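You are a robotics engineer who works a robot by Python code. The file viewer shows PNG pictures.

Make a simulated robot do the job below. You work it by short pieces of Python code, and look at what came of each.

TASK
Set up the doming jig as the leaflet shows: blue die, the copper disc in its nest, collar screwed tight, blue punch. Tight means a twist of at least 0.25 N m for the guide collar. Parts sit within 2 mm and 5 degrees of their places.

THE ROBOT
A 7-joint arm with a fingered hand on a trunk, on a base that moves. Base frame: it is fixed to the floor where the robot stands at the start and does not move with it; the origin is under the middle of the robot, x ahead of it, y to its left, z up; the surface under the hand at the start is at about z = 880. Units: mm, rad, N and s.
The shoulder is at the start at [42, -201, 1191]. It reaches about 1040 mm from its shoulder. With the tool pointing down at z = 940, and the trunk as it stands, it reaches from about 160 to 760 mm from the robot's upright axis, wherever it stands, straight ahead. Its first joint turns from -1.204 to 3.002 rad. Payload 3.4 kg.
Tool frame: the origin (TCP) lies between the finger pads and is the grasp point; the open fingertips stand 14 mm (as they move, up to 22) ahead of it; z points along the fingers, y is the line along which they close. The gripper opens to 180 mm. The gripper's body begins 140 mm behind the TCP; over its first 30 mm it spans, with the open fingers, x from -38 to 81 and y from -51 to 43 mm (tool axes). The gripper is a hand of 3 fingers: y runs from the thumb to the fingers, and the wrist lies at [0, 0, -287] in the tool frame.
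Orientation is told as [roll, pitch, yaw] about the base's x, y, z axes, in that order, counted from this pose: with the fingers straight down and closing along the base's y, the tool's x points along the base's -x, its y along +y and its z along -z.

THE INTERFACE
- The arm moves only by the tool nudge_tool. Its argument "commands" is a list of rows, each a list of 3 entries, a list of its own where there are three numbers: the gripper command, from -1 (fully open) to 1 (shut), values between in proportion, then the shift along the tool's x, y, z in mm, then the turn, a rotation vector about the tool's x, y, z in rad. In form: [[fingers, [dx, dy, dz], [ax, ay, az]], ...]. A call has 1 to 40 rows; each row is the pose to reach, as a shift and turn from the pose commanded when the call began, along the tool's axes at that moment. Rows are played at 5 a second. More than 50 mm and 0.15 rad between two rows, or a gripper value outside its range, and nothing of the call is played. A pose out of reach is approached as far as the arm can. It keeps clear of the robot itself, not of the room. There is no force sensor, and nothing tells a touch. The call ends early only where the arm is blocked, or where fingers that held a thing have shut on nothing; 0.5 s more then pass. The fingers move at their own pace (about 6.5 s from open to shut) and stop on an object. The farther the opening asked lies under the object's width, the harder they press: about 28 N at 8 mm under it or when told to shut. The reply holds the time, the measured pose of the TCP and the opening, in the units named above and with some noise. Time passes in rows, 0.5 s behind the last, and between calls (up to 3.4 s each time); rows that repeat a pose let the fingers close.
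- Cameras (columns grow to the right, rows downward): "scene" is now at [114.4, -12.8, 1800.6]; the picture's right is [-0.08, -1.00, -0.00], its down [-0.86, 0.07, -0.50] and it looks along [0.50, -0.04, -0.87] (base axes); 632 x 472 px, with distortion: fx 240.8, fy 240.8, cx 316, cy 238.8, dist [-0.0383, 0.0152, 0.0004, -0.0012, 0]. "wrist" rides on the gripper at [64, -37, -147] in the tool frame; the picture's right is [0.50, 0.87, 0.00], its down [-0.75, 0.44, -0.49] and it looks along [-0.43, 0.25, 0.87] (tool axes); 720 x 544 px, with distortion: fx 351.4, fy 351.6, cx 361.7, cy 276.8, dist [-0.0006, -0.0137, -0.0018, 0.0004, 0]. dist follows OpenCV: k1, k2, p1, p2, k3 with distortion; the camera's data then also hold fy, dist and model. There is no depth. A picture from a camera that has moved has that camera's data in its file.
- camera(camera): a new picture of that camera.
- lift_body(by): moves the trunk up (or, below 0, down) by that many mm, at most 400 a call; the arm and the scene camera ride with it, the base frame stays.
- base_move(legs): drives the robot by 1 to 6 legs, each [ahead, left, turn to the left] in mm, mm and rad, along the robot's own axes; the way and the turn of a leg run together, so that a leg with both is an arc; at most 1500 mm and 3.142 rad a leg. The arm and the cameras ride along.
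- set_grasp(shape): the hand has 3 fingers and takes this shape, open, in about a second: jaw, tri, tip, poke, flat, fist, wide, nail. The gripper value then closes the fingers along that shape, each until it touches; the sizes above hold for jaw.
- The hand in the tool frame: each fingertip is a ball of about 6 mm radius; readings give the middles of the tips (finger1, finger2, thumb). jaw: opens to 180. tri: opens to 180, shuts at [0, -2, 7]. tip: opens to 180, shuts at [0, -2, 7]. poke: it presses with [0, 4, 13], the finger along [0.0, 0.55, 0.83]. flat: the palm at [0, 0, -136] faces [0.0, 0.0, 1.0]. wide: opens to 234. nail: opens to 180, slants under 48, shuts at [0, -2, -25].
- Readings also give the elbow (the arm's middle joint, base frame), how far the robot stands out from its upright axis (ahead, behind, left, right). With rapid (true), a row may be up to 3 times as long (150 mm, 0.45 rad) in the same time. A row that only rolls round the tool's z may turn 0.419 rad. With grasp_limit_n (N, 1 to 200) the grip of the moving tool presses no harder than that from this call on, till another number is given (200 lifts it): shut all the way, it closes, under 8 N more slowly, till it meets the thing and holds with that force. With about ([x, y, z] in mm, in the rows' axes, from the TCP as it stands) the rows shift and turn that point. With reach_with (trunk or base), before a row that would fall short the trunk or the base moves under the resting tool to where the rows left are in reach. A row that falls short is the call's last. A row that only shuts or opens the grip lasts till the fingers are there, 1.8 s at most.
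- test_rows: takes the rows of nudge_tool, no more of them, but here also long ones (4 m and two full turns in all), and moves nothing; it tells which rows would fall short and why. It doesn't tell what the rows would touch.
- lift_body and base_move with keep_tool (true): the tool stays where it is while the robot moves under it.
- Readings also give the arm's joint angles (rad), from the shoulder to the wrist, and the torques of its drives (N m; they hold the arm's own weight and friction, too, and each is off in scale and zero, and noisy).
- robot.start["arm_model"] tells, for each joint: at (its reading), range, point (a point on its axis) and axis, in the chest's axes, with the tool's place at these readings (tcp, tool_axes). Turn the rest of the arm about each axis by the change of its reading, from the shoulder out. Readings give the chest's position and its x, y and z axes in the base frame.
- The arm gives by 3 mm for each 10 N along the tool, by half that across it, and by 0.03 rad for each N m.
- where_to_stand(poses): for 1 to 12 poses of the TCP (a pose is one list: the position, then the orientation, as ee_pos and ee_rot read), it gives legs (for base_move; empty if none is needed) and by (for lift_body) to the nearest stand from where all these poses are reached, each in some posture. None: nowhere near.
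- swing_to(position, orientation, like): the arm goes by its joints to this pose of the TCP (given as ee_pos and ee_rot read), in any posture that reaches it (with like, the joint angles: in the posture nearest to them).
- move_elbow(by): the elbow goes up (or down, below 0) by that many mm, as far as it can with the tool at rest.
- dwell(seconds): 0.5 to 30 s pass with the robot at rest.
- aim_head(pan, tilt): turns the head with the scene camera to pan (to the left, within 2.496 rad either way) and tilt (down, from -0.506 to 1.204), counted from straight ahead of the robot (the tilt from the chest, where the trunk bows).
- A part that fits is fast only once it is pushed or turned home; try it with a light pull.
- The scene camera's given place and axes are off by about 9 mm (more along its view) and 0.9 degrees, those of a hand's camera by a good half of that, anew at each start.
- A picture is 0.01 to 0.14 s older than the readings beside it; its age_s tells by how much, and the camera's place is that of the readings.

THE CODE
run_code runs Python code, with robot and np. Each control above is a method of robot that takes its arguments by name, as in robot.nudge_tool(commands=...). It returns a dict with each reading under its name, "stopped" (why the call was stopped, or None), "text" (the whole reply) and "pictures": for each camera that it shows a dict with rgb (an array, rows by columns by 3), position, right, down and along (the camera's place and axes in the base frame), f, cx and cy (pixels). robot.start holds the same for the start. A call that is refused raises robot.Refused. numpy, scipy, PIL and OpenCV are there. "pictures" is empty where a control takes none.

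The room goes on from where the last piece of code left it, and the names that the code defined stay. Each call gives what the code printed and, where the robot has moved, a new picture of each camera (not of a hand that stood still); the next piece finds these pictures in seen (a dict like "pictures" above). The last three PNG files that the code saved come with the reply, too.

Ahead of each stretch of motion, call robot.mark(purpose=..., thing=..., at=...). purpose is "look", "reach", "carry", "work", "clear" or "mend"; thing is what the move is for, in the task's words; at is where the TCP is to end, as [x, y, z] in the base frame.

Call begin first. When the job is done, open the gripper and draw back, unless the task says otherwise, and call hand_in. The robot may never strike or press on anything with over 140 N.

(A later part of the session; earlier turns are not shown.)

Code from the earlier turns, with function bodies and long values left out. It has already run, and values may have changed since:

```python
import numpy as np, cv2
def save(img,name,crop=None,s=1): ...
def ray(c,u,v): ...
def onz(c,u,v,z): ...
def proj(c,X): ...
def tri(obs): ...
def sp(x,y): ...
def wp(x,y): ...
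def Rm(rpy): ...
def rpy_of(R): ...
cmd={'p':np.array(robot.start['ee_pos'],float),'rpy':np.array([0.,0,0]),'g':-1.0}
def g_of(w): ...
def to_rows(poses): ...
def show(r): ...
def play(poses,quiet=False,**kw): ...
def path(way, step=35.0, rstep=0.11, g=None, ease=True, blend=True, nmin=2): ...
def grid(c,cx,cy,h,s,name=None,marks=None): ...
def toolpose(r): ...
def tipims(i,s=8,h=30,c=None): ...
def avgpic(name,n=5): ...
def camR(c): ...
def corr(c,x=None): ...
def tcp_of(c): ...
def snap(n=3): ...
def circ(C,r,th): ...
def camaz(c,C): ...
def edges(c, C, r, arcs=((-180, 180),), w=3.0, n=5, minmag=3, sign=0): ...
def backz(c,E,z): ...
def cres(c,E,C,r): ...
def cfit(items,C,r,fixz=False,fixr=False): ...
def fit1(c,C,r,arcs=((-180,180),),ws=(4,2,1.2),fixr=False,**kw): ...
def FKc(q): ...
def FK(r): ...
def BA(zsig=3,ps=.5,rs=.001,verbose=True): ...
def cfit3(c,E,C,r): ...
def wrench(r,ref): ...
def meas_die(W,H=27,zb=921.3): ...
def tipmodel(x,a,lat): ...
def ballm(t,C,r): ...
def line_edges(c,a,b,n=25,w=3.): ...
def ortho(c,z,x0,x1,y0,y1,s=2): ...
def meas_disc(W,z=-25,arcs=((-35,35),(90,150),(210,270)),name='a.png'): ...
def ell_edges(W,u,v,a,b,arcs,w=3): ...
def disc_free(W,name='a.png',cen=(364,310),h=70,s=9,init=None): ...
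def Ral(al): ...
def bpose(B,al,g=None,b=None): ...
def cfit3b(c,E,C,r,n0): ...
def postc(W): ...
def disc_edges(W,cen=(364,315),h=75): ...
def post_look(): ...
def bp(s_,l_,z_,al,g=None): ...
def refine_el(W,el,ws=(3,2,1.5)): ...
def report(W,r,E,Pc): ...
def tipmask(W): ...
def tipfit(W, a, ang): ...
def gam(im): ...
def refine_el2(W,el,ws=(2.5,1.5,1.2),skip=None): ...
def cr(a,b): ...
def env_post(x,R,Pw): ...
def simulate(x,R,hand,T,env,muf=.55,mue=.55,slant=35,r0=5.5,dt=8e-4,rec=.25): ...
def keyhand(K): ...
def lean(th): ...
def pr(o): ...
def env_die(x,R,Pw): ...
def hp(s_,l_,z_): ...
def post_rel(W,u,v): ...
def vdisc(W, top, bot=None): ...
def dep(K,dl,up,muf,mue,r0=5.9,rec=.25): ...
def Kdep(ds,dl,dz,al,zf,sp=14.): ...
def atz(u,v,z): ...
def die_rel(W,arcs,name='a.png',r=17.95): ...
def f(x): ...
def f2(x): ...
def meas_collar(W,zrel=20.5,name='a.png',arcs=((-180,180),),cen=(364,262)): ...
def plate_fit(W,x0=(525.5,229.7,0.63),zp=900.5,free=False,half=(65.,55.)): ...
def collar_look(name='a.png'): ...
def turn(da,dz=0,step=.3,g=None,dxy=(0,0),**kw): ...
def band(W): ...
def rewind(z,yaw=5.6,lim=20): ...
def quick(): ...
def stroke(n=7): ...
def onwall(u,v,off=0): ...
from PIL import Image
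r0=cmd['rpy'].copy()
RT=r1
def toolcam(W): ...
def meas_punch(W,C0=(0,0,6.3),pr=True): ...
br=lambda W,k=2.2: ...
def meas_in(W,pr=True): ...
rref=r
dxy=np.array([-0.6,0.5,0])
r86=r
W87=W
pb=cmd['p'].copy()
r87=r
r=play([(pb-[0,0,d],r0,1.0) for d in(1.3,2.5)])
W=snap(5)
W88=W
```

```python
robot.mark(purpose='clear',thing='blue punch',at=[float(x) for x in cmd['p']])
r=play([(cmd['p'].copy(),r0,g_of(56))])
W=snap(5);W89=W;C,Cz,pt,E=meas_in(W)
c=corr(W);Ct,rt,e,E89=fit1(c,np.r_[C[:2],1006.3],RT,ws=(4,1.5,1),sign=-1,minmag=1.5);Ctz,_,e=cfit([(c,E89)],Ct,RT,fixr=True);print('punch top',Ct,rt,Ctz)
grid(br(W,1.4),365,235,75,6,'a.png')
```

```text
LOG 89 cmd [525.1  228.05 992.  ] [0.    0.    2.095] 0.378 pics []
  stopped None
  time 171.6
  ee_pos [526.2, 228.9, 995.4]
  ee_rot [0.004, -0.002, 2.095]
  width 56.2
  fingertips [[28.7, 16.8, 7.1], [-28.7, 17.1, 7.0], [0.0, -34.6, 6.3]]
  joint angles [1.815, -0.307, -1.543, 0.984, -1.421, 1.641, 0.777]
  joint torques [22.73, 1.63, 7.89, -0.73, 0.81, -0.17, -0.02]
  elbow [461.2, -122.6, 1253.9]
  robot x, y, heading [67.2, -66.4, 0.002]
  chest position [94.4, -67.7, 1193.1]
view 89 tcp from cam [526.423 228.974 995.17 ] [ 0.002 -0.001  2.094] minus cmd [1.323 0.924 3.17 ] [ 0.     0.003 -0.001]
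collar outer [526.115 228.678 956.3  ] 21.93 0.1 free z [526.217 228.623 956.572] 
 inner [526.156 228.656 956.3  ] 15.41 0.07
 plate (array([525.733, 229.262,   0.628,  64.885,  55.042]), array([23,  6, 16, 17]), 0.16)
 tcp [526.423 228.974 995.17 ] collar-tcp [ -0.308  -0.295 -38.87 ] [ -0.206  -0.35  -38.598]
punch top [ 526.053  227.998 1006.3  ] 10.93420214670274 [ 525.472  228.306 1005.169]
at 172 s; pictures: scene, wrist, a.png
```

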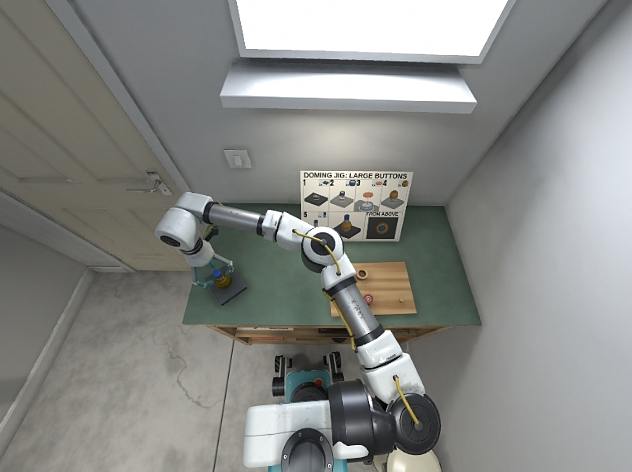

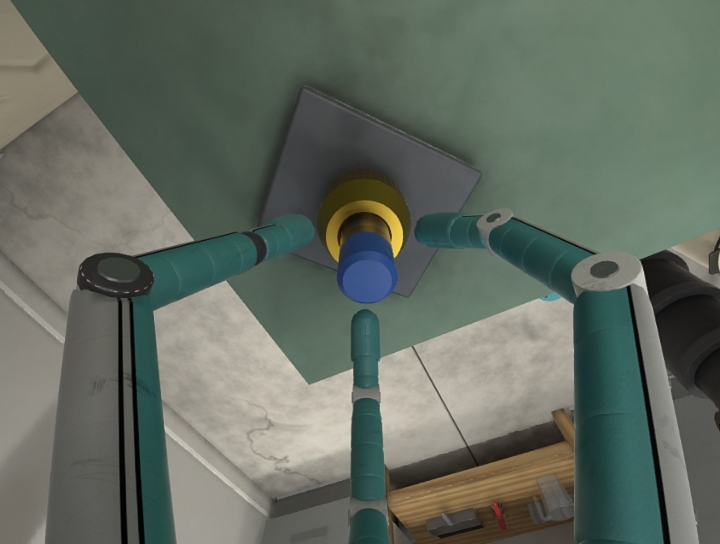

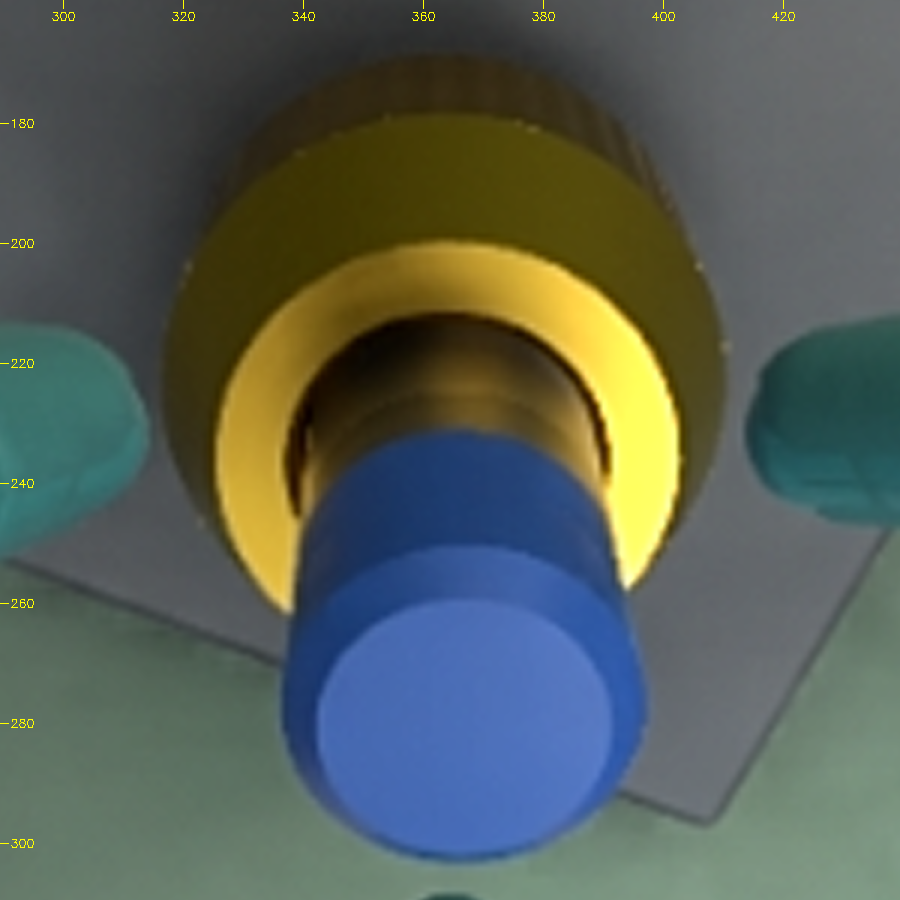

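```python
pe=np.array([490,235,1130.])
P=path([(cmd['p']+[0,0,80],r0),(pe,r0)],step=35,g=g_of(90))
t=robot.test_rows(commands=to_rows(P))['text'];print(t,[np.round(p[0]) for p in P])
if t.startswith('every row'):
    robot.mark(purpose='clear',thing='doming jig',at=[float(x) for x in pe])
    r=play(P)
    W=snap(5);W90=W;c=corr(W)
    Cc,rc,e,E=fit1(c,(525.6,229.3,956.3),21.9,ws=(3,1.5,1));print('collar',Cc,rc,e)
    Ct,rt,e,E90=fit1(c,np.r_[Cc[:2],1006],RT,ws=(2,1.5,1),minmag=1.5);print('punch',Ct,rt,e)
    print('joint',cfit([(corr(W89),E89),(c,E90)],Ct,RT));print(plate_fit(W))
    q=proj(c,Cc)[0];grid(br(W,1.3),q[0],q[1],90,5,'a.png')
    S=avgpic('scene',6)
    Image.fromarray(S['rgb'][150:345,165:495]).resize((1320,780),Image.LANCZOS).save('b.png')
    Image.fromarray(robot.start['pictures']['scene']['rgb'][135:330,180:510]).resize((1320,780),Image.LANCZOS).save('c.png')
```

```text
every row is in reach
fingertips at the last pose, as now bent (base frame): [[490.0, 203.0, 1126.0], [461.0, 253.0, 1126.0], [520.0, 253.0, 1126.0]] [array([ 525.,  228., 1002.]), array([ 525.,  228., 1021.]), array([ 524.,  228., 1050.]), array([ 518.,  230., 1079.]), array([ 505.,  232., 1105.]), array([ 495.,  234., 1122.]), array([ 490.,  235., 1130.])]
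LOG 90 cmd [ 490.  235. 1130.] [0.    0.    2.095] 0.0 pics []
  stopped None
  time 173.7
  ee_pos [490.2, 235.3, 1133.1]
  ee_rot [0.004, -0.002, 2.095]
  width 88.7
  fingertips [[43.7, 25.0, 6.5], [-43.8, 26.1, 7.4], [0.5, -50.8, 6.9]]
  joint angles [2.079, -0.346, -1.489, 0.895, -1.206, 1.766, 0.771]
  joint torques [20.71, 4.62, 6.73, -2.98, 0.94, -0.06, -0.03]
  elbow [427.9, -108.3, 1342.9]
  robot x, y, heading [67.2, -66.4, 0.002]
  chest position [93.5, -67.8, 1192.6]
view 90 tcp from cam [ 488.944  235.487 1133.252] [ 0.001 -0.     2.095] minus cmd [-1.056  0.487  3.252] [-0.     0.001 -0.   ]
collar [524.489 229.21  956.3  ] 22.053527470129872 0.08685170366530354
punch [ 524.386  228.544 1006.   ] 11.019725625526501 0.1169654095708895
joint (array([ 523.986,  229.052, 1002.308]), np.float64(11.231708194488403), 0.13308006689922675)
(array([524.698, 229.353,   0.629,  64.745,  54.895]), array([26, 26, 26, 26]), 0.16)
at 174 s; pictures: scene, wrist, a.png, b.png, c.png
```

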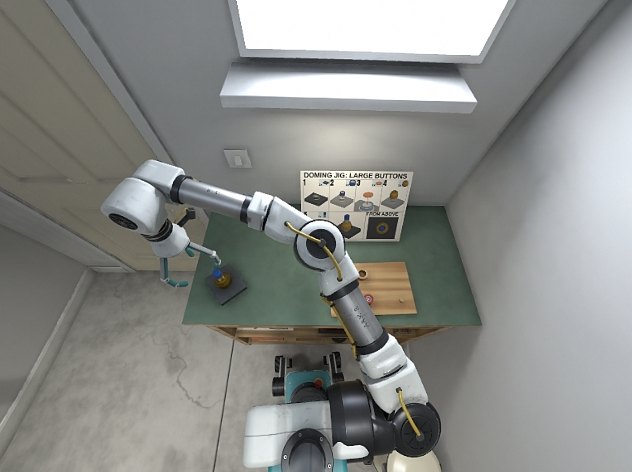

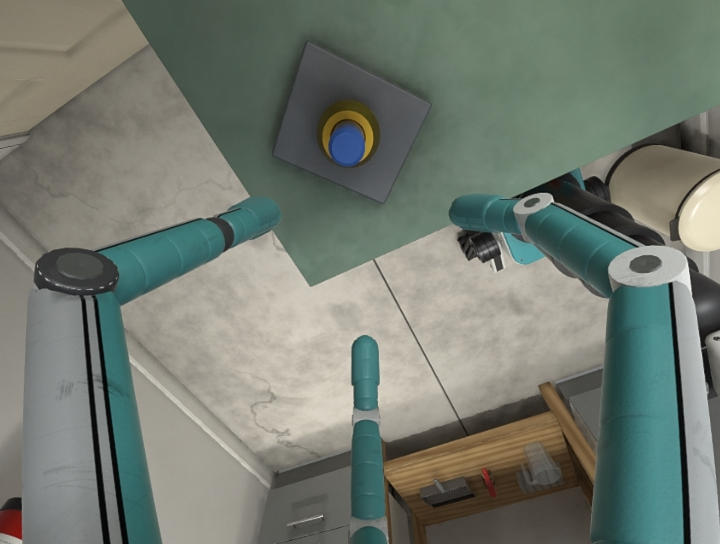

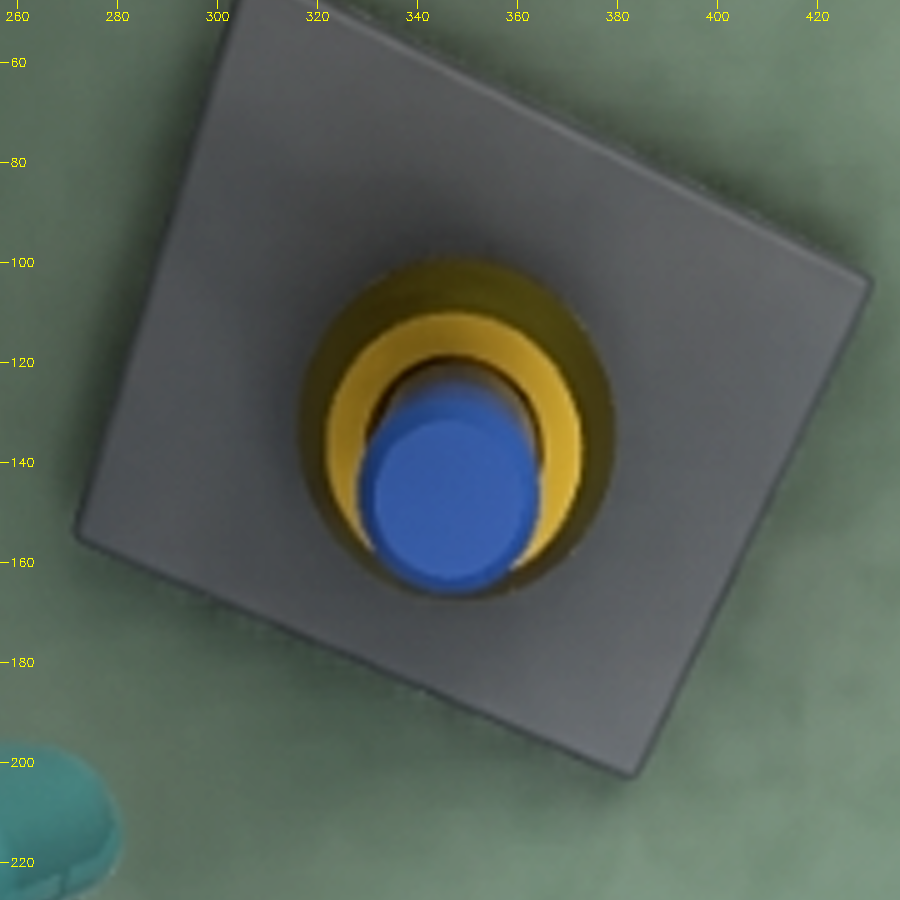

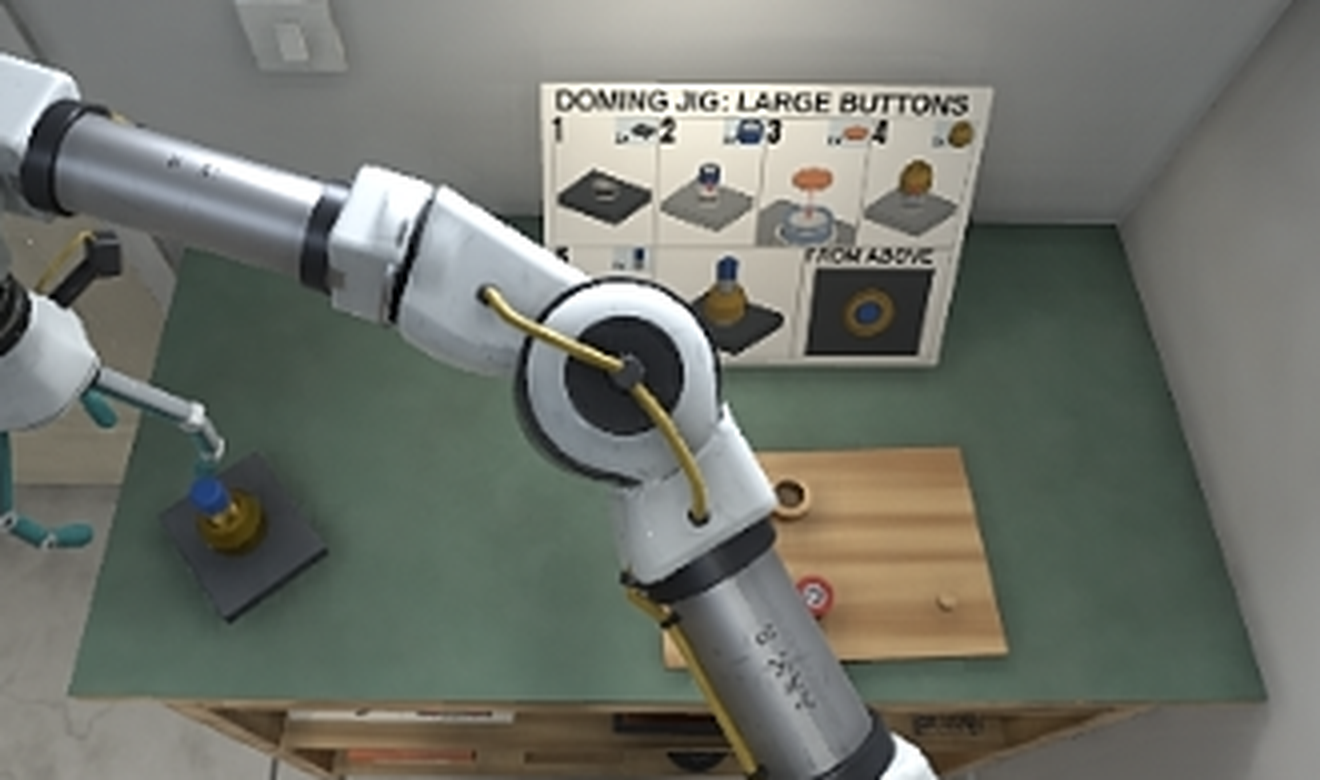

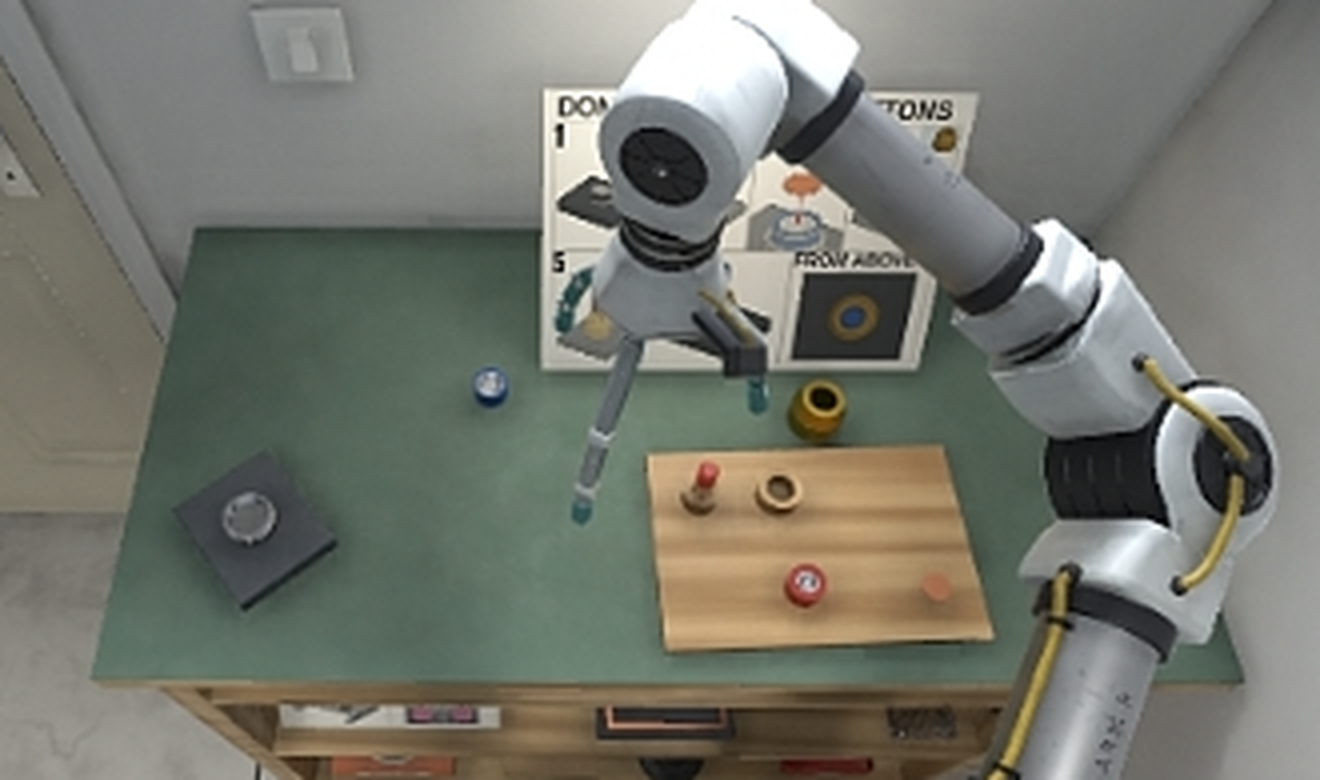

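Request:
hand_in()

```text
Handed in.
```

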